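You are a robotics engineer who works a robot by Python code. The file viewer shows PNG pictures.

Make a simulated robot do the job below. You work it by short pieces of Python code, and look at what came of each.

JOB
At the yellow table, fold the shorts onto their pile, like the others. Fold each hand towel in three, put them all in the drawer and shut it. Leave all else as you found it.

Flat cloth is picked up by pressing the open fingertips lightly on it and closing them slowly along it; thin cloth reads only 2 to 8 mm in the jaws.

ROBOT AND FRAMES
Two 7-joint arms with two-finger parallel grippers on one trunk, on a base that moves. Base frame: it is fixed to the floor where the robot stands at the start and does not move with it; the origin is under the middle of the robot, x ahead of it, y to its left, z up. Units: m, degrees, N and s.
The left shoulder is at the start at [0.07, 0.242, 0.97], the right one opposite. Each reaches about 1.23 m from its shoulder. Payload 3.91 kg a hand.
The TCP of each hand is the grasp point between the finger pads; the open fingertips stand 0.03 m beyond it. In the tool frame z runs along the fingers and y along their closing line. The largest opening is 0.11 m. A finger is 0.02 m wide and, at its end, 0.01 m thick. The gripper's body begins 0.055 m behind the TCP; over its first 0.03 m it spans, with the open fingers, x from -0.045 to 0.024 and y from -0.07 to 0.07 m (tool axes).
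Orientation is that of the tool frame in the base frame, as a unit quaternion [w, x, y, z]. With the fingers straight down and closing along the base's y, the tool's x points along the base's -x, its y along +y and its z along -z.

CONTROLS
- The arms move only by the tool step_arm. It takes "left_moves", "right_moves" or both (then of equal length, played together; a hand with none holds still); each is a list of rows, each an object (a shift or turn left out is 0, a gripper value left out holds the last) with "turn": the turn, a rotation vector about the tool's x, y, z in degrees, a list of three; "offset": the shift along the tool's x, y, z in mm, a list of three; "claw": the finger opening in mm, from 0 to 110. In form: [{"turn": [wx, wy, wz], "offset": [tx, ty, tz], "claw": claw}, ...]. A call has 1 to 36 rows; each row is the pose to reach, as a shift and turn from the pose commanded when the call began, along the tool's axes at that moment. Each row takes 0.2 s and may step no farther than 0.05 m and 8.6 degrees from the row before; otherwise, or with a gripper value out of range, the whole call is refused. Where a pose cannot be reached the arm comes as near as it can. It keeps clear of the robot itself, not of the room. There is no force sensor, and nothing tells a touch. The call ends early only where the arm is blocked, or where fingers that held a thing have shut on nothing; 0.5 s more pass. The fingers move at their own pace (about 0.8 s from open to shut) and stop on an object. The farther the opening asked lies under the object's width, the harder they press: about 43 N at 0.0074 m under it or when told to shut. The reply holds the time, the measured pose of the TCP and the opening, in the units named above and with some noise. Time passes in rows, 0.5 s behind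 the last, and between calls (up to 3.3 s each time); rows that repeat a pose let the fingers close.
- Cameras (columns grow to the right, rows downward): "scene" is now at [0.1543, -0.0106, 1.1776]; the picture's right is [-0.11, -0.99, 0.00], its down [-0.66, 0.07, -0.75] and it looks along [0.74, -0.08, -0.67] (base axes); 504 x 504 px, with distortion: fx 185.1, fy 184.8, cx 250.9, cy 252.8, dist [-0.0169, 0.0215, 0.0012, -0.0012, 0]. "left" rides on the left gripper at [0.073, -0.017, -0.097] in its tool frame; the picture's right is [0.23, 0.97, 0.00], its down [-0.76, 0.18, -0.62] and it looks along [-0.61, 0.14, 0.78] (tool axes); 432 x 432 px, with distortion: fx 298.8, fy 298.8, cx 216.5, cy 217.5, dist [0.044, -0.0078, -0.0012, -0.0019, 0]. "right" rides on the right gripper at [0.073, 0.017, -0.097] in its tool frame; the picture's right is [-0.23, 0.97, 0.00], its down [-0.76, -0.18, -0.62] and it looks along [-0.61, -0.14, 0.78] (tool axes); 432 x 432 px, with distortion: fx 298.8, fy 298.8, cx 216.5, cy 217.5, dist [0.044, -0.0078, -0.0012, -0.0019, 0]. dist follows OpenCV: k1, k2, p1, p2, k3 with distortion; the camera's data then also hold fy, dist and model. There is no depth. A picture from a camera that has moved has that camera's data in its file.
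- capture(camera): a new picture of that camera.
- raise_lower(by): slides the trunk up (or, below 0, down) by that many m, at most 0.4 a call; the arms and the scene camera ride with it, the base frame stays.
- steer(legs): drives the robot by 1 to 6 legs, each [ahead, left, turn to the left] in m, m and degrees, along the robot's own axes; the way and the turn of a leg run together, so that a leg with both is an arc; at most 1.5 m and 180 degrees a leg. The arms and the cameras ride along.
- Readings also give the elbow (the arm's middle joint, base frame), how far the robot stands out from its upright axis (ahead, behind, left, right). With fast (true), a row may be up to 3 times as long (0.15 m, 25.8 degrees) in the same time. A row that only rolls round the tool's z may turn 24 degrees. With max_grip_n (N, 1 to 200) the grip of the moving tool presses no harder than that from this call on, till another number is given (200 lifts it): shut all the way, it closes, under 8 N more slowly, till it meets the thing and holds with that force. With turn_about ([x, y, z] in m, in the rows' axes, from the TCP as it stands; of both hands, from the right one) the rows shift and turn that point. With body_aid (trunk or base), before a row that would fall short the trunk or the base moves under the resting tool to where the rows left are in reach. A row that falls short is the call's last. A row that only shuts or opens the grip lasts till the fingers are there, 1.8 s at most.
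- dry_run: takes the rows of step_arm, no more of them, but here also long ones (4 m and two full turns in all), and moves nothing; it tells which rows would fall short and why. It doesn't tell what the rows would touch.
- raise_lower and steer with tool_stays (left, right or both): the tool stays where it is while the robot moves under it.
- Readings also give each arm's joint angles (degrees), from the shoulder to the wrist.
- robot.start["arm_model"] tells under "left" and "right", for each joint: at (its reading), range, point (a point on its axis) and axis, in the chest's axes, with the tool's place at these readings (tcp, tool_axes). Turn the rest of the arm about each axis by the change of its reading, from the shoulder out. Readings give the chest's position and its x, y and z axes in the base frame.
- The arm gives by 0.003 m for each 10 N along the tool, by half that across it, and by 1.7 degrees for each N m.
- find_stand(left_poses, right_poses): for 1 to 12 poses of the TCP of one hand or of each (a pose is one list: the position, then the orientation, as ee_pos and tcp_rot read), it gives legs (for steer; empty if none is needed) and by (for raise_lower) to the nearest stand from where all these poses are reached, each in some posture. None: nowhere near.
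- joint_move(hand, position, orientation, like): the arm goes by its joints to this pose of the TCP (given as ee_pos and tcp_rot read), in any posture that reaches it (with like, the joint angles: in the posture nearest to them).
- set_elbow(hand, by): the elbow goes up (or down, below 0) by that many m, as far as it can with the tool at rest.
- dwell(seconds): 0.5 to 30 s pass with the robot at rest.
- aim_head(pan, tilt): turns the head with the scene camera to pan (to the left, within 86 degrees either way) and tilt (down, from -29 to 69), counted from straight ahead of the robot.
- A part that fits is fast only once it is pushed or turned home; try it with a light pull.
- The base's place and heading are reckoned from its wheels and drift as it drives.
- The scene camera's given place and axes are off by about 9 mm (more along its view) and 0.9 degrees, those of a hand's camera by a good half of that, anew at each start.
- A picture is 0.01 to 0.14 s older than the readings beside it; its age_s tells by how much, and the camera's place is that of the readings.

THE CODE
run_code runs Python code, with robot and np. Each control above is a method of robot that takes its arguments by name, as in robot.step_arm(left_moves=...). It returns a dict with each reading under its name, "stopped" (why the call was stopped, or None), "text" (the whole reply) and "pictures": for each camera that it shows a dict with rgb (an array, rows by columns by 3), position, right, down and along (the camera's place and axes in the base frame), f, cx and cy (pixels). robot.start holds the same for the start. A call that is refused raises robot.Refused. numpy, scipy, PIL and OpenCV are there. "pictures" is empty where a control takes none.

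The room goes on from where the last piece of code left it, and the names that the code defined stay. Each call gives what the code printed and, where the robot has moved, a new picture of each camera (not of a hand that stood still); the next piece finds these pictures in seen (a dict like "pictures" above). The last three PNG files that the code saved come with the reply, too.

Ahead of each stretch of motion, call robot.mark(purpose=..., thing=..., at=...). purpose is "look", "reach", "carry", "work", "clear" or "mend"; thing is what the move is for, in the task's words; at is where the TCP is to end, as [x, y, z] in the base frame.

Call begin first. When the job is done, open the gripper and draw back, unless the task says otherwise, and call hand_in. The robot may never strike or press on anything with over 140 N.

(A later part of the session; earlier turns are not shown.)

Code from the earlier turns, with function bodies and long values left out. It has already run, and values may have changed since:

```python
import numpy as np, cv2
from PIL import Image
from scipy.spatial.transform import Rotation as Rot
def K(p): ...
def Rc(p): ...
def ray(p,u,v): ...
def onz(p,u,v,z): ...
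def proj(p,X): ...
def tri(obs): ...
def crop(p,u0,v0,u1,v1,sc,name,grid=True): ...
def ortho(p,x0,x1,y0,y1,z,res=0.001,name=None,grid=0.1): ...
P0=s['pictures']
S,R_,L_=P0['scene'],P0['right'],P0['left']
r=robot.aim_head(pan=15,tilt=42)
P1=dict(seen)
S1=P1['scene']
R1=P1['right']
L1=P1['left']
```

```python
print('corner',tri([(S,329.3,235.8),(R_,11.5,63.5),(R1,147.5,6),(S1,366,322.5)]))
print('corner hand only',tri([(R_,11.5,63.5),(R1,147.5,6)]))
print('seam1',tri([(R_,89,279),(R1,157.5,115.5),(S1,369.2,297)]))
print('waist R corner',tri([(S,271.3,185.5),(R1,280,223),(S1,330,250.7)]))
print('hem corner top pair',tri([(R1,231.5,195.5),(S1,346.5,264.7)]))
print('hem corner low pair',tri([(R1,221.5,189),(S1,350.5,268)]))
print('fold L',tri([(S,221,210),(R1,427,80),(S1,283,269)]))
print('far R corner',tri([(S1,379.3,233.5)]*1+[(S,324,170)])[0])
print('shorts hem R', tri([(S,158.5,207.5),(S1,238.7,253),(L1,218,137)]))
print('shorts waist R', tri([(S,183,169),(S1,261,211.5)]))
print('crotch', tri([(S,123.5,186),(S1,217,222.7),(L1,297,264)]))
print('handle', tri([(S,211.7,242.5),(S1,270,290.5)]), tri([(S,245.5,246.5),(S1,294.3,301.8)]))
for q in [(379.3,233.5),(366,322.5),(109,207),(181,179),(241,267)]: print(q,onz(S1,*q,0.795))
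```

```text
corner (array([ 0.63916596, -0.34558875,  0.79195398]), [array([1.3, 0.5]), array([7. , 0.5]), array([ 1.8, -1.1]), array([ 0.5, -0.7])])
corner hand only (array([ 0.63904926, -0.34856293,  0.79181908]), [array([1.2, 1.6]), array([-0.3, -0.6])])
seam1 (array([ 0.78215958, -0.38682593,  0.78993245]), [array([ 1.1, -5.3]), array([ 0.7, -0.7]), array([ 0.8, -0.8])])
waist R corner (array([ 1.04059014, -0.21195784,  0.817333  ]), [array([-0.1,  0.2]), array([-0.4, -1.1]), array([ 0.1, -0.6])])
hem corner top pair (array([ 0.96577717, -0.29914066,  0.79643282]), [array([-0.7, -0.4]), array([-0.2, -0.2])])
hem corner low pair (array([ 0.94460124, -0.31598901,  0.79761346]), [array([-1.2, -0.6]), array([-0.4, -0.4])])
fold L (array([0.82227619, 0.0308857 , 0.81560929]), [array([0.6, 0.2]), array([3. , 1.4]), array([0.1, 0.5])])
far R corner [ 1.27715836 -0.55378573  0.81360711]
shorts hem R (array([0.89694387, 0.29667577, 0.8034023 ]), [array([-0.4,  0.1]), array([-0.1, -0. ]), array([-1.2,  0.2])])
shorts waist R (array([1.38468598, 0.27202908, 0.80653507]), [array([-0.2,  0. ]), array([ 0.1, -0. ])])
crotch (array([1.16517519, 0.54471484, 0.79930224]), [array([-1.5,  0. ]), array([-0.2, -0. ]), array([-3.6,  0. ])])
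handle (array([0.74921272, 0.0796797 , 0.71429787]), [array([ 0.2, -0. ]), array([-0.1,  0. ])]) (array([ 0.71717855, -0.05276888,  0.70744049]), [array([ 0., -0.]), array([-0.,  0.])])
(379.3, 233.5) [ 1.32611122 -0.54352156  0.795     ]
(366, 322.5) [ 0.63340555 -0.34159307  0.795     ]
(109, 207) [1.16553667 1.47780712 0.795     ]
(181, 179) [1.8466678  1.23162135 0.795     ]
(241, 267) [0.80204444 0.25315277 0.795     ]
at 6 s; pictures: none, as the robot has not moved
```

```python
from scipy.optimize import least_squares
AM=robot.start['arm_model']
def fk(h,q):
    m=AM[h]; Rm=np.eye(3); t=np.zeros(3); pts=[]
    for i in range(7):
        p=np.array(m['point'][i]); ax=np.array(m['axis'][i]); ax=ax/np.linalg.norm(ax)
        pts.append(Rm@p+t)
        Ri=Rot.from_rotvec(ax*np.radians(q[i]-m['at'][i])).as_matrix()
        t=Rm@(p-Ri@p)+t; Rm=Rm@Ri
    return Rm@np.array(m['tcp'])+t, Rm@np.array(m['tool_axes']).T, np.array(pts)
for h in AM:
    p=np.array(AM[h]['point']); print(h,np.linalg.norm(np.diff(p,axis=0),axis=1), np.linalg.norm(p[3]-p[1]),np.linalg.norm(p[5]-p[3]),np.linalg.norm(p[5]-AM[h]['tcp']))
# table frame
TH=np.radians(-16.1); TO=np.array([0.637,-0.345]); TZ=0.793
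def W(a,b,h=0.):
    return np.array([TO[0]+a*np.cos(TH)-b*np.sin(TH),TO[1]+a*np.sin(TH)+b*np.cos(TH),TZ+h])
def T(X):
    d=np.array(X[:2])-TO
    return np.array([d[0]*np.cos(TH)+d[1]*np.sin(TH),-d[0]*np.sin(TH)+d[1]*np.cos(TH),X[2]-TZ])
def tortho(p,a0,a1,b0,b1,h=0,res=0.001,name=None,grid=0.05):
    xs=np.arange(a1,a0,-res);ys=np.arange(b1,b0,-res)
    B,A=np.meshgrid(ys,xs)
    X=np.stack([TO[0]+A*np.cos(TH)-B*np.sin(TH),TO[1]+A*np.sin(TH)+B*np.cos(TH),np.full(A.shape,TZ+h)],-1).reshape(-1,3)
    uv=proj(p,X).reshape(A.shape+(2,)).astype(np.float32)
    im=cv2.remap(p['rgb'],uv[...,0],uv[...,1],cv2.INTER_CUBIC); raw=im.copy()
    if grid:
        ov=im.copy()
        As=np.arange(np.ceil(a0/grid)*grid,a1,grid);Bs=np.arange(np.ceil(b0/grid)*grid,b1,grid)
        for x in As: r=int(round((a1-x)/res)); cv2.line(ov,(0,r),(im.shape[1],r),(255,255,255),1)
        for y in Bs: c=int(round((b1-y)/res)); cv2.line(ov,(c,0),(c,im.shape[0]),(255,255,255),1)
        im=cv2.addWeighted(ov,.22,im,.78,0)
        for x in As: r=int(round((a1-x)/res)); cv2.putText(im,'%.2f'%x,(2,r-2),0,.4,(255,255,255),1)
        for y in Bs: c=int(round((b1-y)/res)); cv2.putText(im,'%.2f'%y,(c+2,12),0,.4,(255,255,255),1)
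    if name: Image.fromarray(im).save(name)
    return im if name is None else raw
tortho(R1,-0.05,0.5,-0.05,0.55,0.012,0.0006,'a.png')
tortho(S1,-0.1,0.8,-0.1,2.0,0.0,0.0014,'b.png',0.1)
tortho(L1,-0.05,0.5,0.35,1.3,0.003,0.0008,'c.png');
```

```text
left [0.0866     0.16224688 0.38034307 0.16397719 0.33949286 0.05500918] 0.54203850416737 0.5005760681454917 0.19003052386393088
right [0.08670006 0.16217549 0.38041268 0.16399966 0.33946583 0.05500736] 0.5420396110986724 0.5005961046592353 0.19003044492922708
at 6 s; pictures: a.png, b.png, c.png
```

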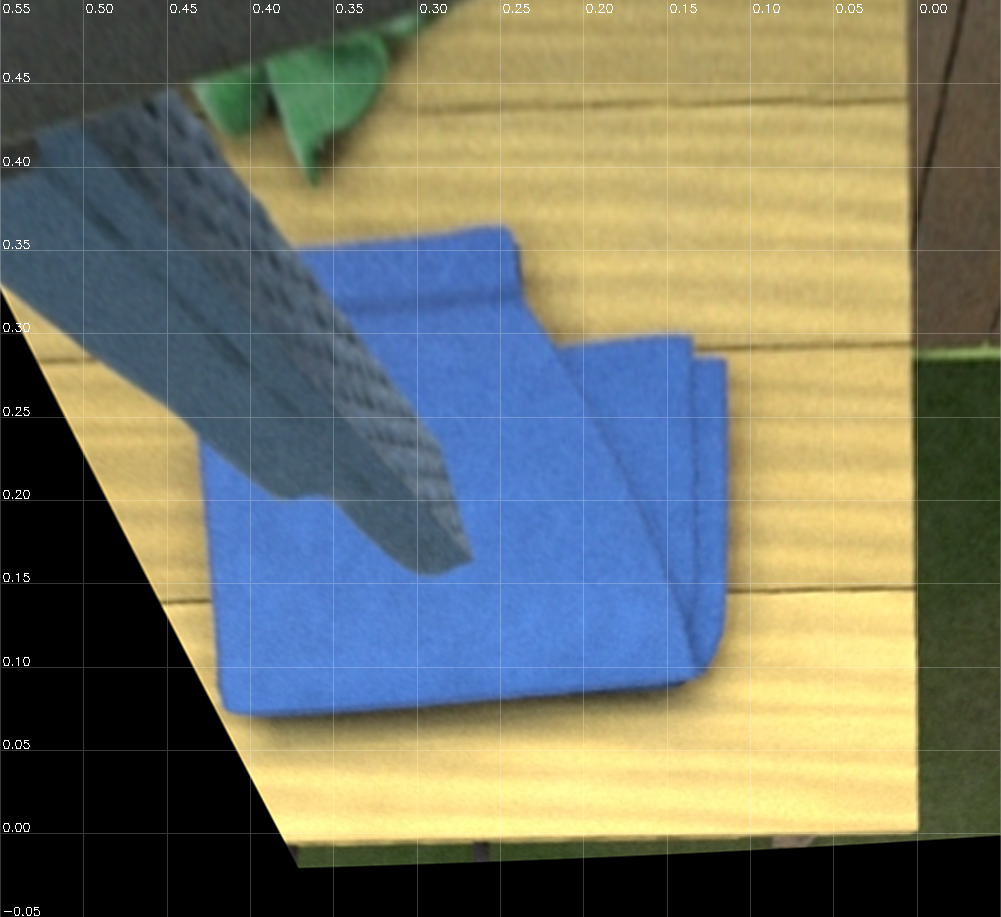

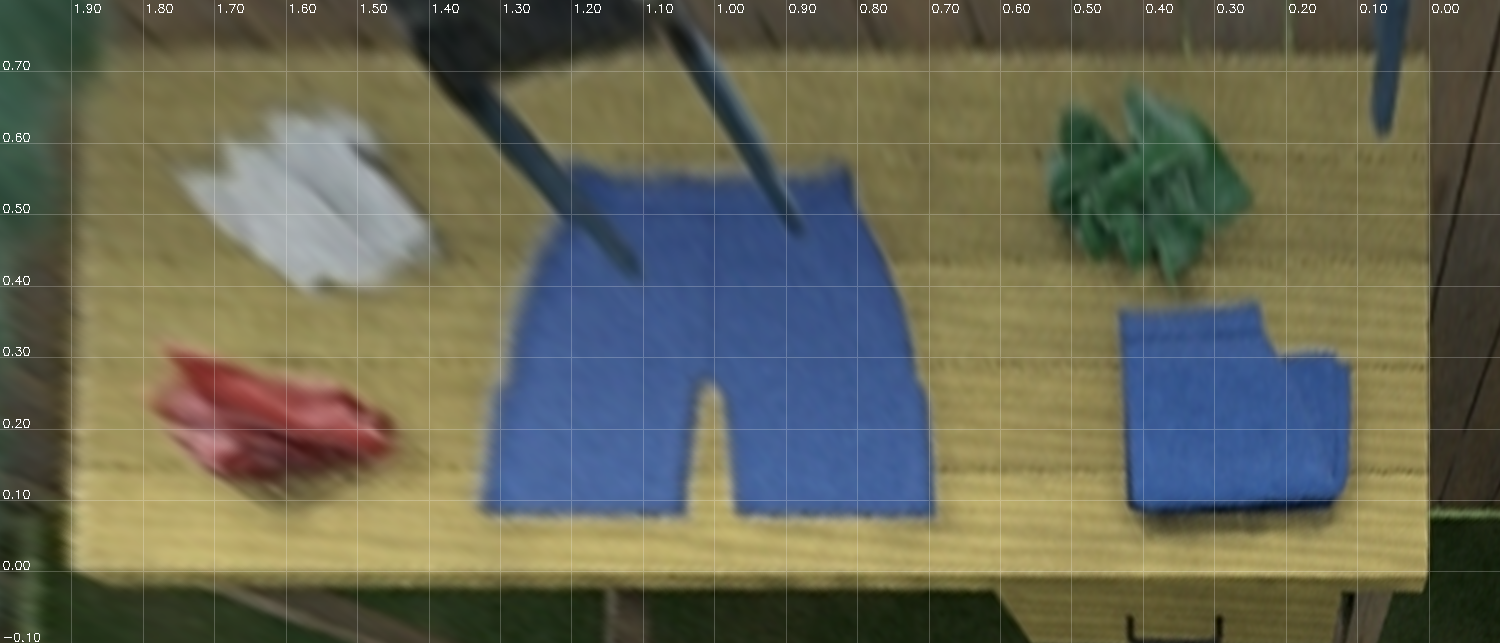

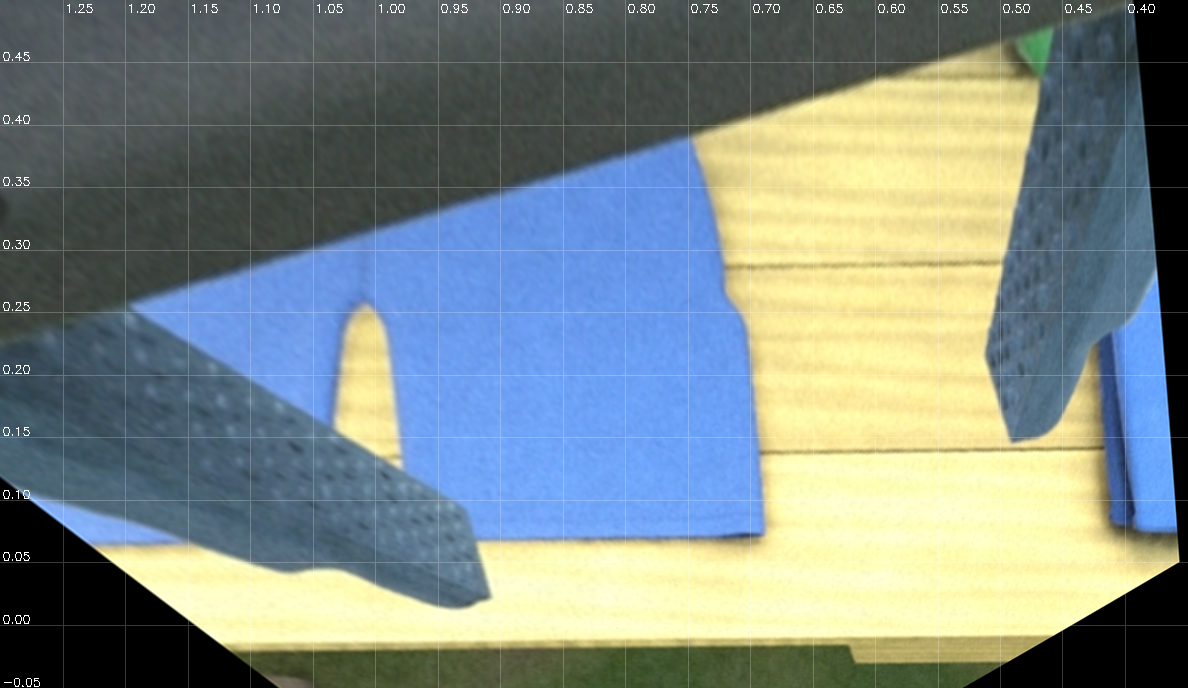

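```python
def Rz(d): return Rot.from_euler('z',d,degrees=True).as_matrix()
RD=np.array([[-1,0,0],[0,1,0],[0,0,-1.]])
def tR(yaw=0,ta=0,tb=0):
    """tool rotation in table frame: yaw about z, then fingers lean toward +a by ta, toward +b by tb"""
    return Rot.from_euler('x',tb,degrees=True).as_matrix()@Rot.from_euler('y',-ta,degrees=True).as_matrix()@Rz(yaw)@RD
def ik(h,p,Rm,q0,ez=0.0):
    lo,hi=np.array(AM[h]['range']).T
    def f(q):
        pp,RR,pts=fk(h,q)
        return np.r_[(pp-p)*100,Rot.from_matrix(RR@Rm.T).as_rotvec()*30,(pts[3][2]-ez)*1.0,(q-q0)*0.001]
    r=least_squares(f,np.clip(q0,lo+2.1,hi-2.1),bounds=(lo+2,hi-2),max_nfev=60)
    return r.x,np.linalg.norm(r.fun[:6])
def segd(A,B):
    def dens(P): return np.concatenate([np.linspace(P[i],P[i+1],12) for i in range(len(P)-1)])
    a,b=dens(A),dens(B); return np.min(np.linalg.norm(a[:,None]-b[None],axis=2))
def evalstand(st,cz,Lp,Rp):
    a0,b0,ph=st; Rb=Rz(ph); c=np.array([a0,b0,cz-TZ])+Rb@[0.01,0,0]
    q={h:np.array(AM[h]['at']) for h in AM}; out=[]
    for l,r in zip(Lp,Rp):
        ch={};e={}
        for h,(p,Rm) in (('left',l),('right',r)):
            q[h],e[h]=ik(h,Rb.T@(np.array(p)-c),Rb.T@Rm,q[h])
            pp,_,pts=fk(h,q[h]); ch[h]=[pts[1],pts[3],pts[5],pp]
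        out.append((round(e['left'],1),round(e['right'],1),round(segd(ch['left'],ch['right']),2),int(q['left'][3]),int(q['right'][3]),int(q['left'][5]),int(q['right'][5])))
    return out
def arc(a,w,t): return ([a,1.005+w*np.cos(np.pi*t),0.03+0.8*w*np.sin(np.pi*t)],tR(0,0,30*t))
ts=np.linspace(0,1,5)
near=[arc(0.10,0.30,t) for t in ts];far=[arc(0.54,0.18,t) for t in ts]
for st in [(-0.40,0.85,30),(-0.40,0.9,20),(-0.40,0.95,10),(-0.4,1.0,0)]:
    print('R far',st,evalstand(st,1.32,near,far))
for st in [(-0.40,1.0,0),(-0.40,1.05,-15),(-0.40,1.1,-25),(-0.4,0.9,0)]:
    print('L far',st,evalstand(st,1.32,far,near))
```

```text
R far (-0.4, 0.85, 30) [(np.float64(0.0), np.float64(0.0), np.float64(0.44), 107, 53, 55, 59), (np.float64(0.0), np.float64(0.0), np.float64(0.43), 120, 69, 80, 57), (np.float64(0.0), np.float64(0.0), np.float64(0.36), 120, 83, 96, 56), (np.float64(0.0), np.float64(0.0), np.float64(0.23), 105, 88, 95, 46), (np.float64(0.8), np.float64(0.0), np.float64(0.33), 86, 82, 112, 31)]
R far (-0.4, 0.9, 20) [(np.float64(0.0), np.float64(0.0), np.float64(0.43), 115, 48, 55, 56), (np.float64(0.0), np.float64(0.0), np.float64(0.41), 126, 65, 80, 57), (np.float64(0.0), np.float64(0.0), np.float64(0.34), 123, 79, 96, 56), (np.float64(0.0), np.float64(0.0), np.float64(0.23), 105, 83, 95, 47), (np.float64(0.0), np.float64(0.0), np.float64(0.32), 84, 77, 106, 34)]
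R far (-0.4, 0.95, 10) [(np.float64(0.0), np.float64(0.0), np.float64(0.41), 121, 42, 56, 60), (np.float64(0.0), np.float64(0.0), np.float64(0.4), 131, 60, 81, 57), (np.float64(0.0), np.float64(0.0), np.float64(0.33), 126, 73, 96, 57), (np.float64(0.0), np.float64(0.0), np.float64(0.22), 105, 76, 94, 48), (np.float64(0.0), np.float64(0.0), np.float64(0.29), 83, 70, 95, 38)]
R far (-0.4, 1.0, 0) [(np.float64(0.0), np.float64(0.0), np.float64(0.38), 126, 33, 57, 61), (np.float64(0.0), np.float64(0.0), np.float64(0.37), 136, 54, 81, 57), (np.float64(0.0), np.float64(0.0), np.float64(0.3), 128, 67, 96, 57), (np.float64(0.0), np.float64(0.0), np.float64(0.2), 104, 69, 94, 51), (np.float64(0.0), np.float64(0.0), np.float64(0.23), 81, 61, 85, 46)]
L far (-0.4, 1.0, 0) [(np.float64(0.0), np.float64(0.0), np.float64(0.25), 63, 94, 55, 54), (np.float64(0.0), np.float64(0.0), np.float64(0.22), 68, 114, 69, 66), (np.float64(0.0), np.float64(0.0), np.float64(0.31), 61, 133, 80, 66), (np.float64(0.0), np.float64(0.0), np.float64(0.35), 41, 136, 80, 52), (np.float64(1.9), np.float64(0.0), np.float64(0.36), 16, 122, 91, 26)]
L far (-0.4, 1.05, -15) [(np.float64(0.0), np.float64(0.0), np.float64(0.3), 75, 92, 54, 57), (np.float64(0.0), np.float64(0.0), np.float64(0.24), 79, 111, 70, 66), (np.float64(0.0), np.float64(0.0), np.float64(0.35), 72, 127, 82, 66), (np.float64(0.0), np.float64(0.0), np.float64(0.4), 55, 128, 82, 54), (np.float64(0.0), np.float64(0.0), np.float64(0.39), 28, 114, 82, 30)]
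L far (-0.4, 1.1, -25) [(np.float64(0.0), np.float64(0.0), np.float64(0.31), 81, 93, 54, 66), (np.float64(0.0), np.float64(0.0), np.float64(0.25), 84, 110, 71, 66), (np.float64(0.0), np.float64(0.0), np.float64(0.38), 77, 124, 82, 67), (np.float64(0.0), np.float64(0.0), np.float64(0.41), 59, 121, 83, 56), (np.float64(0.0), np.float64(0.0), np.float64(0.41), 36, 107, 80, 35)]
L far (-0.4, 0.9, 0) [(np.float64(0.0), np.float64(0.0), np.float64(0.24), 63, 81, 55, 58), (np.float64(0.0), np.float64(0.0), np.float64(0.19), 70, 103, 68, 66), (np.float64(0.0), np.float64(0.0), np.float64(0.3), 67, 127, 80, 67), (np.float64(0.0), np.float64(0.0), np.float64(0.36), 54, 136, 80, 51), (np.float64(0.0), np.float64(0.0), np.float64(0.38), 32, 125, 78, 22)]
at 6 s; pictures: none, as the robot has not moved
```

```python
ST=dict(r)
def upd(r):
    global ST
    ST=dict(r); return r
def brief(r):
    for h in ('left','right'):
        print(h,np.round(T(r[h+'_ee_pos']),4),'w',r[h+'_gripper_width'],'q',r[h+'_joint angles'],'elb',np.round(T(r[h+'_elbow']),2))
    x,y,hd=r['robot x, y, heading']; print('base',np.round(T([x,y,0])[:2],3),round(hd-np.degrees(TH),1),'chest z',r['chest position'][2],'t',r['clock'],'stopped',r['stopped'])
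def leg_to(a,b,ph):
    x,y,hd=ST['robot x, y, heading']; g=W(a,b)[:2]-[x,y]; turn=np.degrees(TH)+ph-hd
    d=Rz(-hd-turn/2)[:2,:2]@g
    if abs(turn)>1e-3: d=d*(np.radians(turn)/2)/np.sin(np.radians(turn)/2)
    return [float(d[0]),float(d[1]),float(turn)]
lg=leg_to(-0.43,0.95,10); print(lg)
robot.mark(purpose='reach',thing='shorts',at=list(W(0.28,1.34,0.39)))
r=upd(robot.steer(legs=[lg])); brief(r)
r=upd(robot.aim_head(pan=-5,tilt=52)); brief(r)
S2=r['pictures']['scene']
tortho(S2,-0.1,0.8,-0.1,2.0,0.0,0.0014,'b.png',0.1);
```

```text
[0.44838232636183956, 0.7104603335831989, -6.200000000000001]
left [0.2648 1.3461 0.3944] w 0.11 q [87.7, 51.8, -79.9, 106.0, -89.5, 98.2, -125.9] elb [-0.13  1.66  0.52]
right [0.3023 0.8111 0.4073] w 0.11 q [88.9, 56.0, -79.8, 114.9, -87.0, 98.5, -121.0] elb [0.09 0.36 0.53]
base [-0.436  0.94 ] 11.0 chest z 1.3191 t 11.3 stopped None
left [0.2653 1.3467 0.3938] w 0.11 q [87.7, 51.8, -79.9, 106.0, -89.5, 98.2, -125.9] elb [-0.13  1.66  0.52]
right [0.3027 0.8117 0.4071] w 0.11 q [88.9, 56.0, -79.8, 114.9, -87.0, 98.5, -121.0] elb [0.09 0.36 0.53]
base [-0.436  0.94 ] 11.0 chest z 1.3191 t 12.5 stopped None
Traceback (most recent call last):
  File "code9", line 19, in <module>
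    S2=r['pictures']['scene']
       ~~~~~~~~~~~~~^^^^^^^^^
KeyError: 'scene'
at 12 s; pictures: scene, right, left
```

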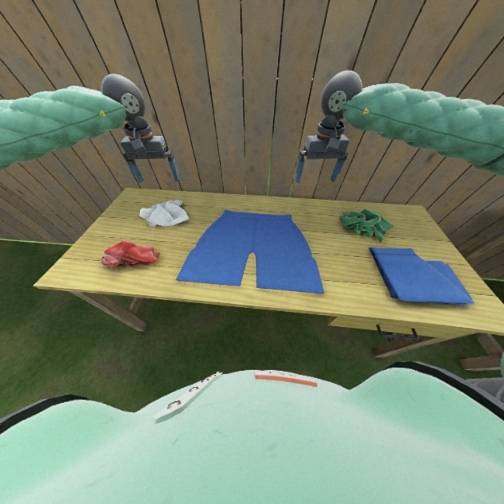

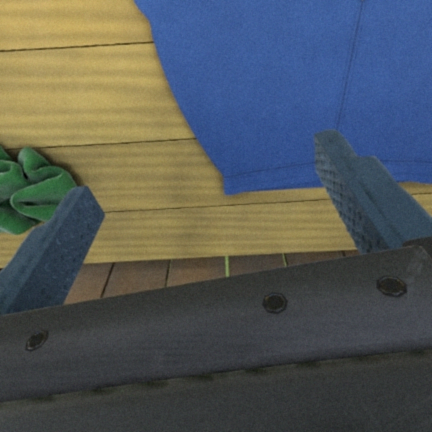

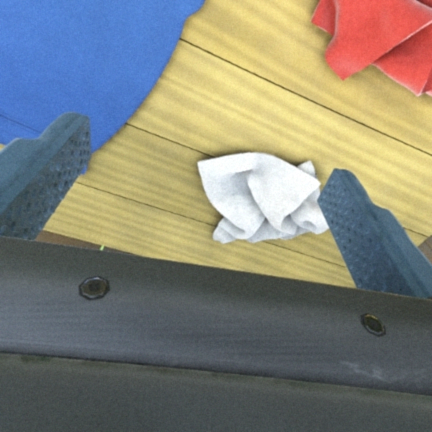

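```python
P2=dict(seen);S2=P2['scene'];R2=P2['right'];L2=P2['left']
def avgcap(cam,n=4):
    ps=[robot.capture(camera=cam)['pictures'][cam] for _ in range(n)]
    p=dict(ps[-1]); p['rgb']=np.mean([q['rgb'] for q in ps],0).round().astype(np.uint8)
    for k in('position','right','down','along'): p[k]=np.mean([q[k] for q in ps],0)
    return p
S2=avgcap('scene')
tortho(S2,-0.1,0.8,-0.1,2.0,0.0,0.0014,'a.png',0.1);
tortho(R2,0.15,0.8,0.3,1.3,0.0,0.0008,'b.png');
tortho(L2,0.15,0.8,0.9,1.9,0.0,0.0008,'c.png');
```

```text
at 12 s; pictures: a.png, b.png, c.png
```

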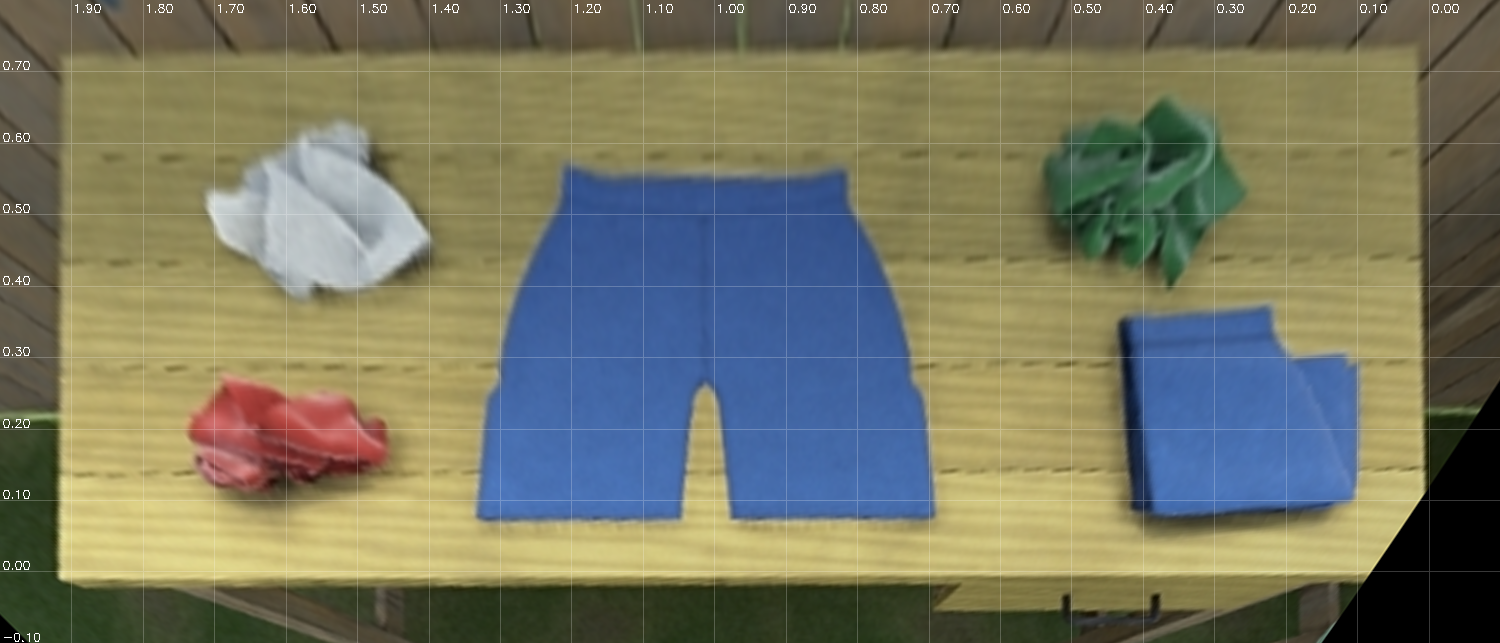

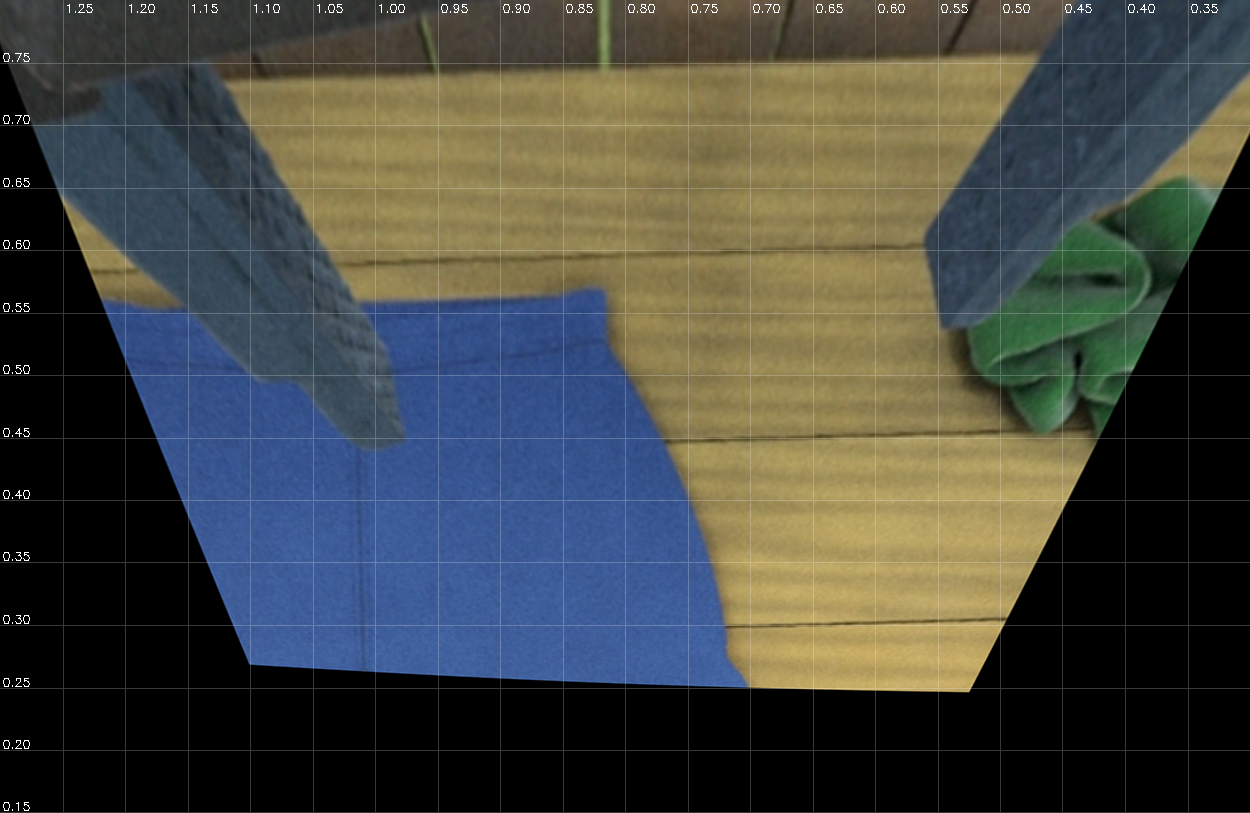

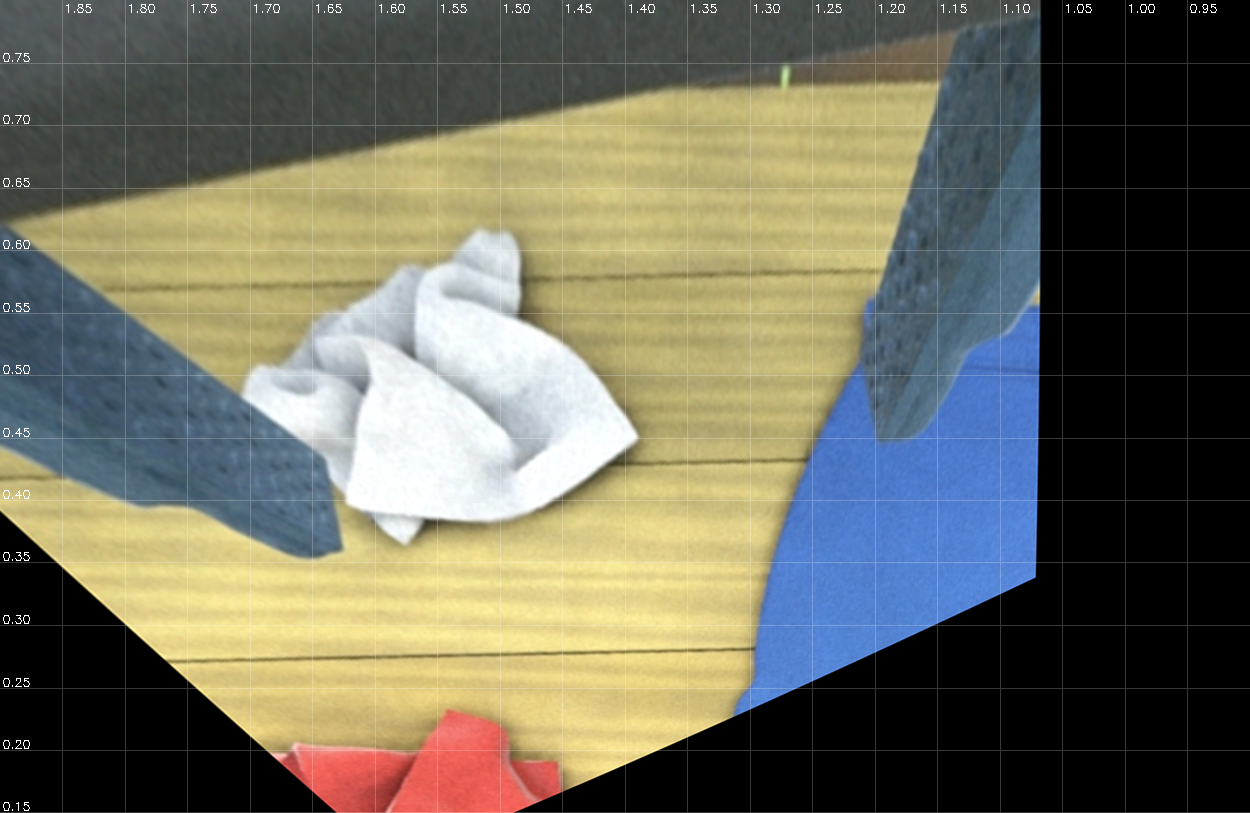

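```python
from scipy.spatial.transform import Slerp
from scipy.interpolate import PchipInterpolator
def q2R(q): return Rot.from_quat([q[1],q[2],q[3],q[0]]).as_matrix()
def R2q(Rm):
    q=Rot.from_matrix(Rm).as_quat(); return [q[3],q[0],q[1],q[2]]
def RT(): return Rz(np.degrees(TH))
CMD={};CLAW={'left':110,'right':110}
def sync(hs=('left','right')):
    for h in hs: CMD[h]=(np.array(ST[h+'_ee_pos']),q2R(ST[h+'_tcp_rot']))
def cur(h): return T(CMD[h][0]),RT().T@CMD[h][1]
def meas(h): return T(ST[h+'_ee_pos']),RT().T@q2R(ST[h+'_tcp_rot'])
def dense(h,wps,N=400):
    """wps: list of (pos,R or None,claw or None) in table frame; knots evenly spaced in parameter"""
    p0,R0=cur(h); P=[p0];Rs=[R0];C=[CLAW[h]]
    for w in wps:
        w=list(w)+[None]*(3-len(w))
        P.append(P[-1] if w[0] is None else np.array(w[0],float)); Rs.append(Rs[-1] if w[1] is None else w[1]); C.append(C[-1] if w[2] is None else w[2])
    k=np.linspace(0,1,len(P)); u=np.linspace(0,1,N)
    return PchipInterpolator(k,np.array(P))(u),Slerp(k,Rot.from_matrix(Rs))(u),np.interp(u,k,C)
def plan(left=None,right=None,v=0.04,w=7.5,dc=25,nmin=1,ease=True):
    D={h:dense(h,wp) for h,wp in (('left',left),('right',right)) if wp}
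    cost=0
    for P,Rr,C in D.values():
        c=np.maximum.reduce([np.linalg.norm(np.diff(P,axis=0),axis=1)/v,np.degrees((Rr[1:]*Rr[:-1].inv()).magnitude())/w,np.abs(np.diff(C))/dc])
        cost=np.maximum(cost,c)
    cum=np.r_[0,np.cumsum(cost+1e-9)]; L=cum[-1]
    n=max(nmin,int(np.ceil(L+(1.0 if ease and L>2 else 0)-1e-6)),1)
    st=np.ones(n)
    if ease and L>2: st[0]=st[-1]=0.5
    uu=np.interp(np.cumsum(st)/st.sum()*L,cum,np.linspace(0,1,len(cum)))
    out={}
    for h,(P,Rr,C) in D.items():
        u=np.linspace(0,1,len(P))
        out[h]=list(zip(np.stack([np.interp(uu,u,P[:,i]) for i in range(3)],1),Slerp(u,Rr)(np.clip(uu,0,1)).as_matrix(),np.interp(uu,u,C)))
    return out
def rows(h,seq):
    p0,R0=CMD[h]; out=[]
    for p,Rm,c in seq:
        out.append({'offset':[round(float(x),2) for x in R0.T@(W(*p)-p0)*1000],'turn':[round(float(x),3) for x in Rot.from_matrix(R0.T@RT()@Rm).as_rotvec(degrees=True)],'claw':float(round(np.clip(c,0,110),1))})
    return out
def dry(pl):
    n=len(next(iter(pl.values()))); idx=sorted(set(np.linspace(0,n-1,min(n,36)).round().astype(int)))
    r=robot.dry_run(**{h+'_moves':rows(h,[s[i] for i in idx]) for h,s in pl.items()}); print(n,'rows;',r['text'][:900]); return r
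def play(pl,quiet=False,**kw):
    n=len(next(iter(pl.values()))); k=int(np.ceil(n/36)); cuts=np.linspace(0,n,k+1).round().astype(int)
    for i,j in zip(cuts[:-1],cuts[1:]):
        r=upd(robot.step_arm(**{h+'_moves':rows(h,s[i:j]) for h,s in pl.items()},**kw))
        for h,s in pl.items():
            CMD[h]=(W(*s[j-1][0]),RT()@s[j-1][1]); CLAW[h]=float(s[j-1][2])
        err=max(np.linalg.norm(CMD[h][0]-r[h+'_ee_pos']) for h in pl)
        if r['stopped'] or err>0.015:
            print('!!',r['stopped'],err,r['text']); sync(list(pl)); brief(r); raise RuntimeError('move fell short')
    if not quiet: brief(r)
    return r
def go(left=None,right=None,v=0.04,w=7.5,dc=25,nmin=1,quiet=False,ease=True,**kw):
    return play(plan(left,right,v,w,dc,nmin,ease),quiet,**kw)
def mark(p,t,at): robot.mark(purpose=p,thing=t,at=[float(x) for x in W(*at)])
upd(robot.capture(camera='scene')) if 'left_ee_pos' in robot.capture(camera='scene') else None
sync()
pl=plan(left=[([0.10,1.315,0.12],tR(0),50)],right=[([0.53,1.19,0.12],tR(0),50)],v=0.048)
dry(pl)
mark('reach','shorts',[0.10,1.315,0.03])
play(pl)
```

```text
12 rows; every row is in reach
left [0.099  1.3151 0.1215] w 0.0499 q [68.1, 60.3, -90.0, 123.9, -110.2, 80.3, -125.6] elb [-0.22  1.69  0.41]
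right [0.5304 1.1908 0.1197] w 0.0499 q [76.6, 4.5, -88.1, 46.6, -100.6, 80.8, -126.4] elb [0.2  0.81 0.4 ]
base [-0.436  0.94 ] 11.0 chest z 1.3186 t 16.2 stopped None
at 16 s; pictures: scene, right, left
```

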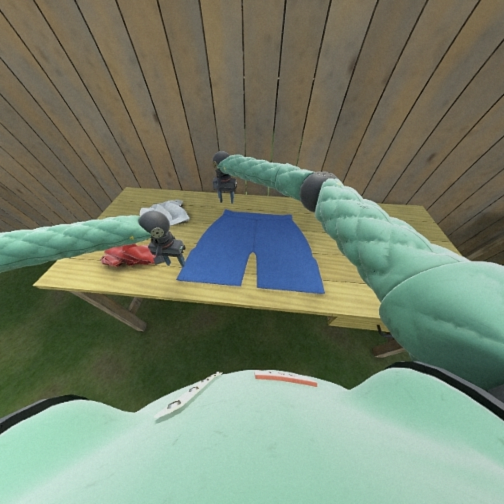

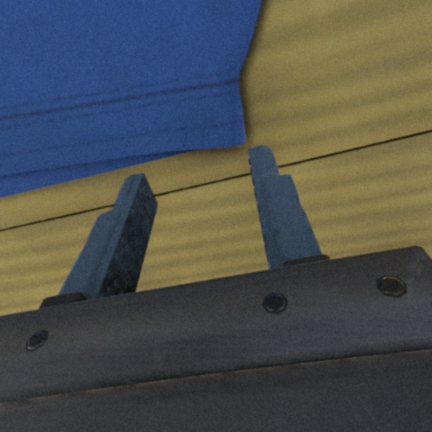

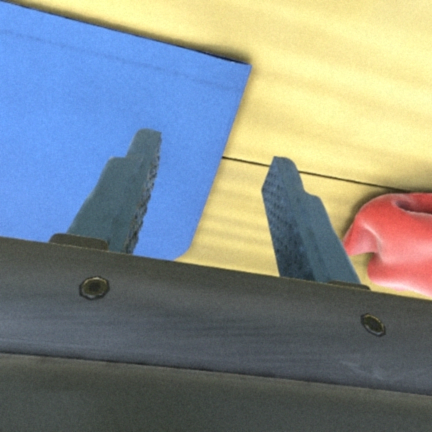

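```python
P3=dict(seen);S3=P3['scene'];R3=P3['right'];L3=P3['left']
tortho(R3,0.42,0.66,1.02,1.32,0.004,0.0003,'a.png',0.02);
tortho(L3,0.0,0.26,1.16,1.46,0.004,0.0003,'b.png',0.02);
crop(S2,170,200,330,300,9,'c.png')
```

```text
at 16 s; pictures: a.png, b.png, c.png
```

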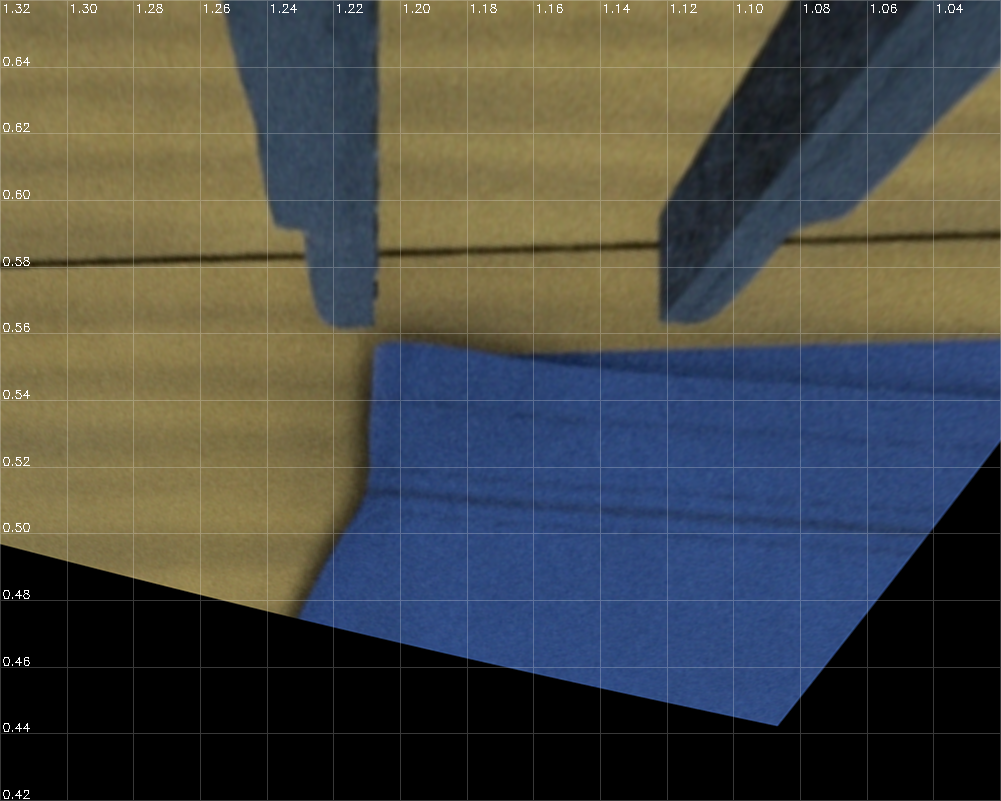

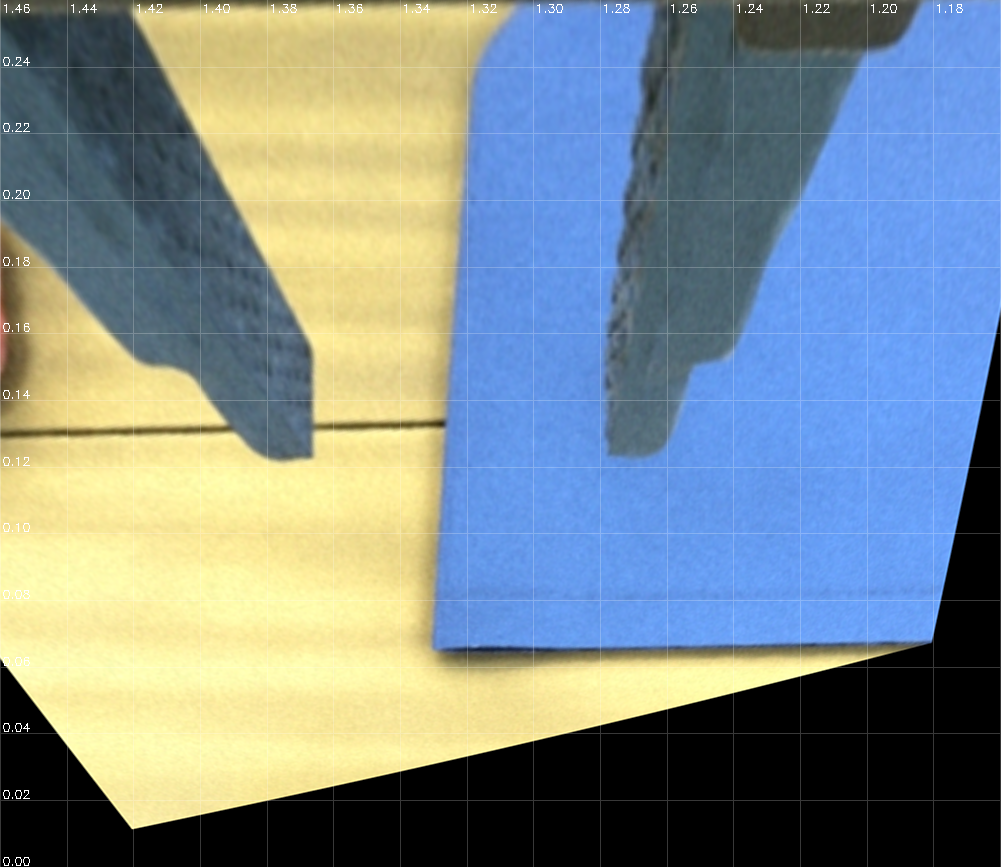

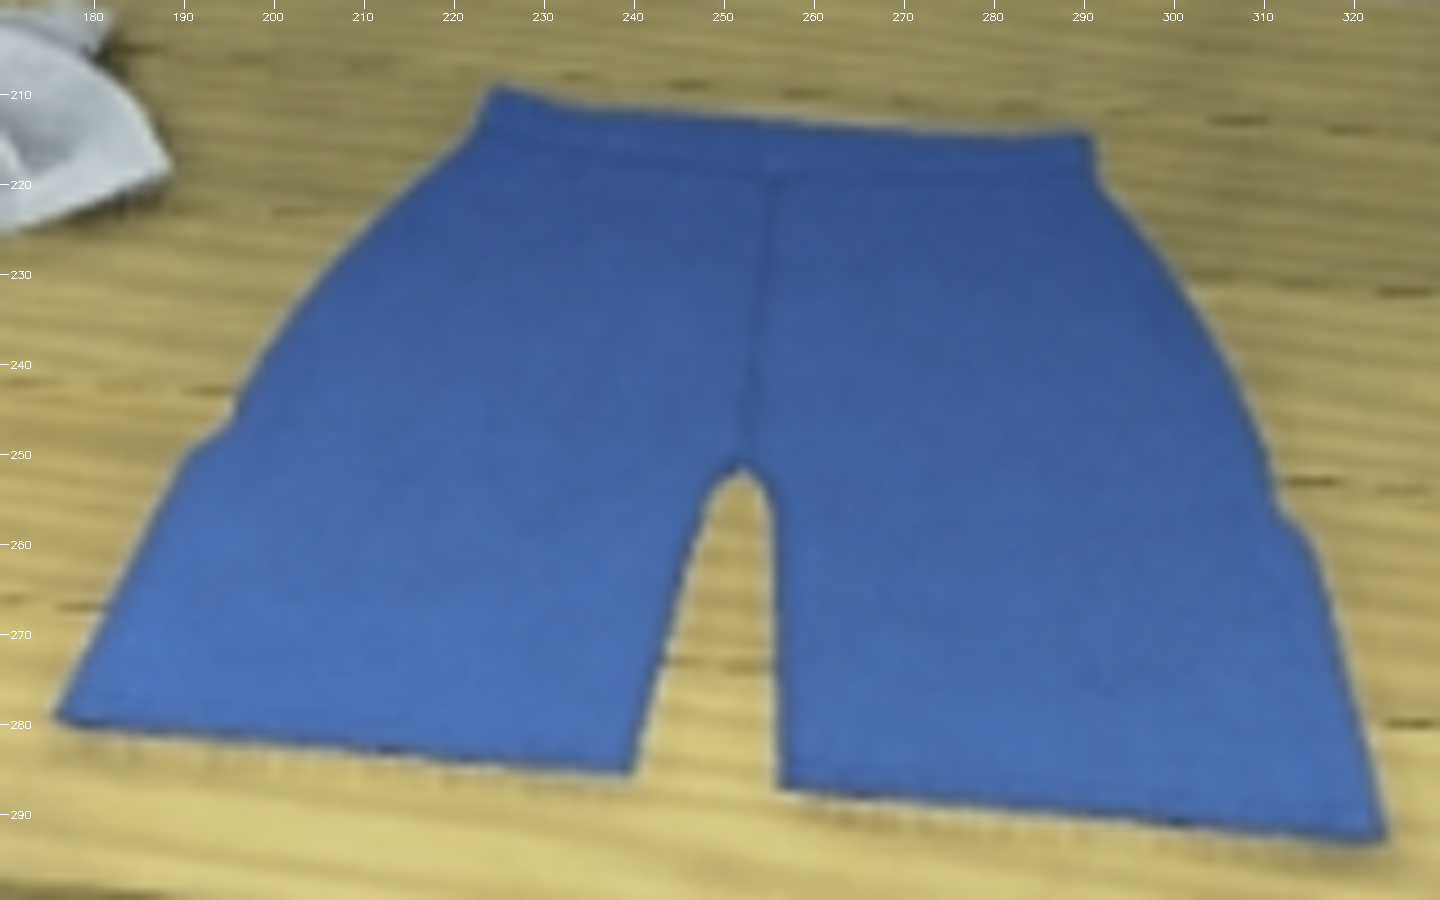

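```python
def reframe(dth,old,new):
    global TH,TO
    X=W(*old)[:2]; TH=TH+np.radians(dth)
    TO=X-Rz(np.degrees(TH))[:2,:2]@np.array(new)
reframe(1.4,(0.584,1.2),(0.60,1.2))
print(T(onz(L3,250.5,65,TZ+0.006)),T(onz(R3,246,143,TZ+0.006)))
mark('reach','shorts',[0.107,1.325,0.028])
go(left=[([0.107,1.325,0.042],tR(0),50)],right=[([0.548,1.193,0.042],tR(0),50)],v=0.03,quiet=True) if False else None
pl=plan(left=[([0.107,1.325,0.045],tR(0),50)],right=[([0.548,1.193,0.045],tR(0),50)],v=0.03)
def add(pl,**hs):
    for h,lst in hs.items():
        for p,Rm,c in lst:
            lp,lR,lc=pl[h][-1] if pl.get(h) else (*cur(h),CLAW[h])
            pl.setdefault(h,[]).append((lp if p is None else np.array(p,float),lR if Rm is None else Rm,lc if c is None else c))
    return pl
add(pl,left=[([0.107,1.325,z],None,None) for z in (0.036,0.031,0.028)],right=[([0.548,1.193,z],None,None) for z in (0.036,0.031,0.028)])
play(pl)
```

```text
[0.08437761 1.34192662 0.006     ] [0.57271617 1.20817555 0.006     ]
left [0.1058 1.3253 0.0386] w 0.0496 q [62.2, 58.7, -92.9, 119.6, -116.1, 73.6, -124.8] elb [-0.2   1.7   0.38]
right [0.548  1.1941 0.0396] w 0.0499 q [72.3, -1.0, -89.7, 34.5, -101.4, 76.0, -133.5] elb [0.18 0.87 0.36]
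base [-0.426  0.965] 9.6 chest z 1.3206 t 18.2 stopped None
at 18 s; pictures: scene, right, left
```

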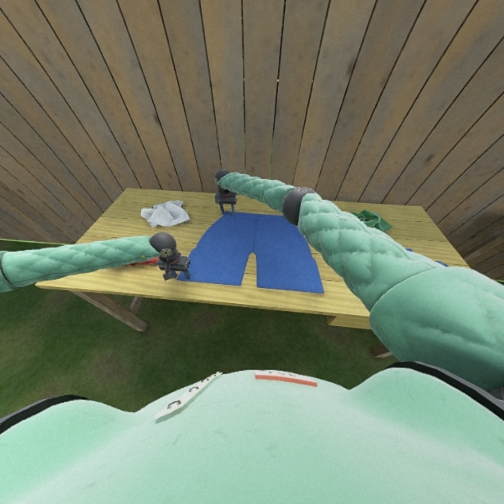

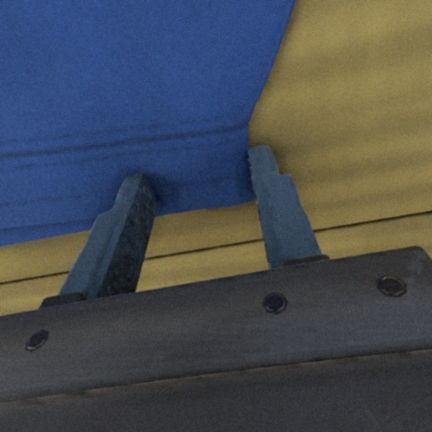

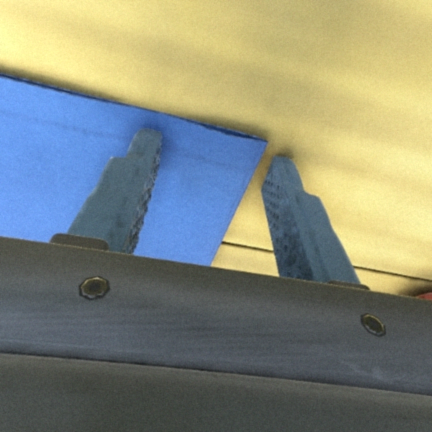

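```python
P4=dict(seen)
TZ=0.800
pl={}
n=8
add(pl,left=[([0.107,1.325,0.0285],None,50)],right=[([0.548,1.193,0.029],None,50)])
add(pl,left=[([0.107,1.325-0.014*i/n,0.0285],None,50*(1-i/n)) for i in range(1,n+1)]+[(None,None,0)],
       right=[([0.548,1.193-0.014*i/n,0.029],None,50*(1-i/n)) for i in range(1,n+1)]+[(None,None,0)])
mark('work','shorts',[0.107,1.311,0.0285])
play(pl)
```

```text
left [0.1071 1.3119 0.0327] w 0.0056 q [63.2, 57.5, -93.9, 120.6, -117.3, 74.9, -122.2] elb [-0.19  1.69  0.37]
right [0.5479 1.1822 0.0337] w 0.0056 q [72.5, 1.9, -89.5, 39.0, -101.1, 76.1, -132.2] elb [0.19 0.84 0.36]
base [-0.426  0.965] 9.6 chest z 1.3192 t 20.4 stopped None
at 21 s; pictures: scene, right, left
```

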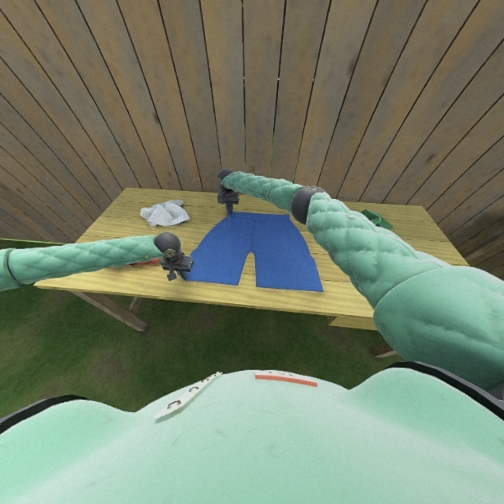

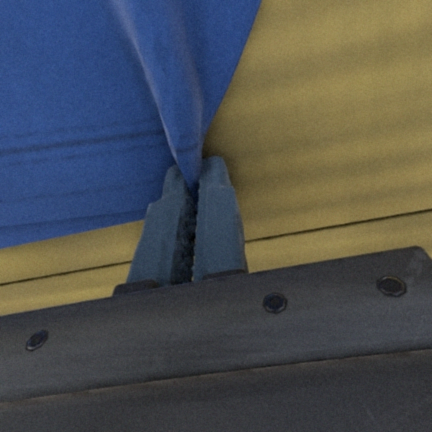

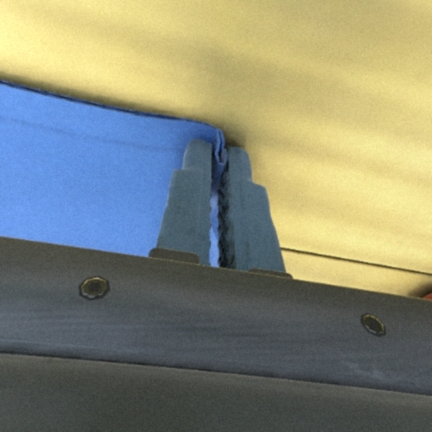

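```python
S5=seen['scene']
tortho(S5,-0.05,0.7,0.55,1.45,0.003,0.001,'a.png',0.05)
def tip(p,Rm): return np.array(p,float)-0.03*Rm[:,2]
def arcw(a,bc,w0,w1,t,hf=0.8,tilt=30,h1=0.02):
    Rm=tR(0,0,tilt*t); w=w0+(w1-w0)*t
    return (tip([a,bc+w*np.cos(np.pi*t),0.003+h1*t+hf*w*np.sin(np.pi*t)],Rm),Rm,0)
ts=np.linspace(0,0.9,10)[1:]
pl=plan(left=[arcw(0.107,1.022,0.289,0.285,t) for t in ts],right=[arcw(0.548,1.014,0.166,0.163,t) for t in ts],v=0.04)
dry(pl)
mark('work','shorts',pl['left'][-1][0])
play(pl)
```

```text
20 rows; every row is in reach
left [0.1065 0.7365 0.1202] w 0.0037 q [83.1, -15.0, -109.3, 91.3, -93.8, 99.3, -80.9] elb [0.13 1.13 0.45]
right [0.5479 0.8436 0.0876] w 0.0053 q [64.2, 40.6, -73.7, 70.9, -85.5, 66.4, -147.9] elb [0.13 0.48 0.34]
base [-0.426  0.965] 9.6 chest z 1.3227 t 25.7 stopped None
at 26 s; pictures: scene, right, left, a.png
```

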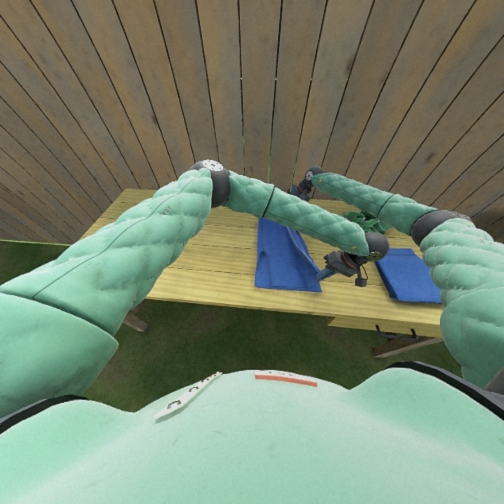

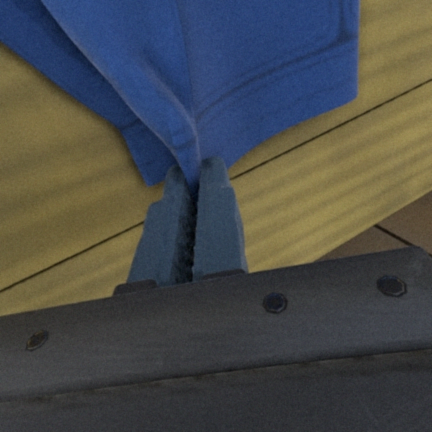

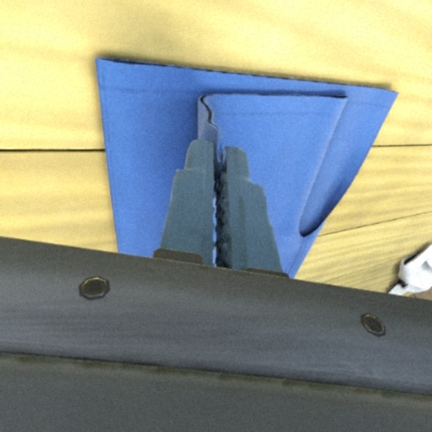

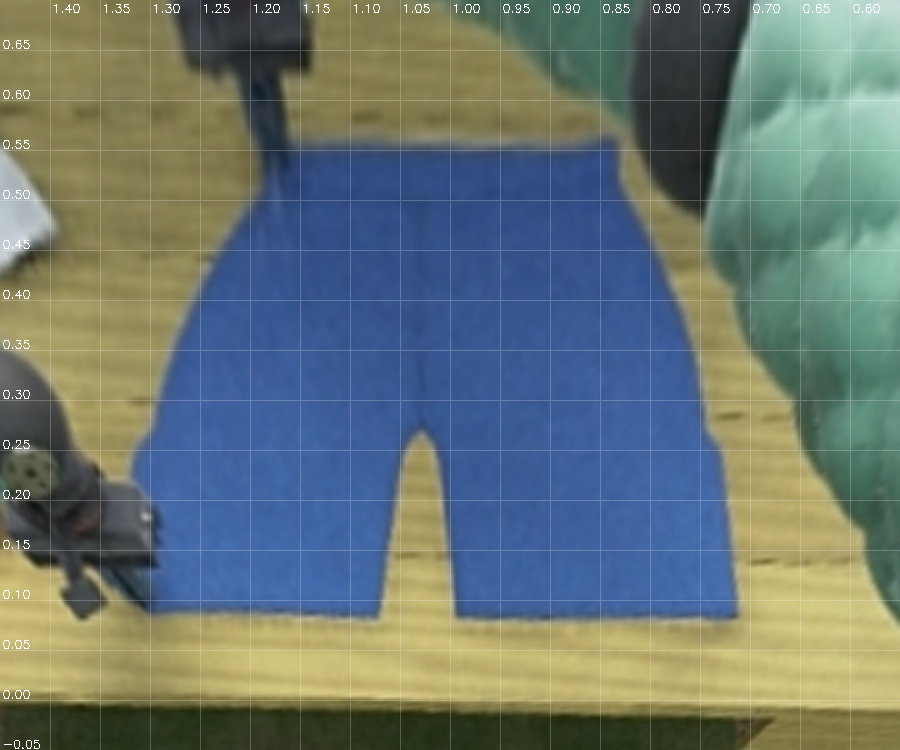

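```python
P6=dict(seen)
tortho(P6['right'],0.3,0.66,0.68,1.12,0.004,0.0004,'a.png',0.02);
tortho(P6['left'],0.0,0.36,0.62,1.1,0.004,0.0004,'b.png',0.02);
tortho(P6['scene'],-0.05,0.7,0.5,1.2,0.003,0.0008,'c.png',0.05);
```

```text
at 26 s; pictures: a.png, b.png, c.png
```

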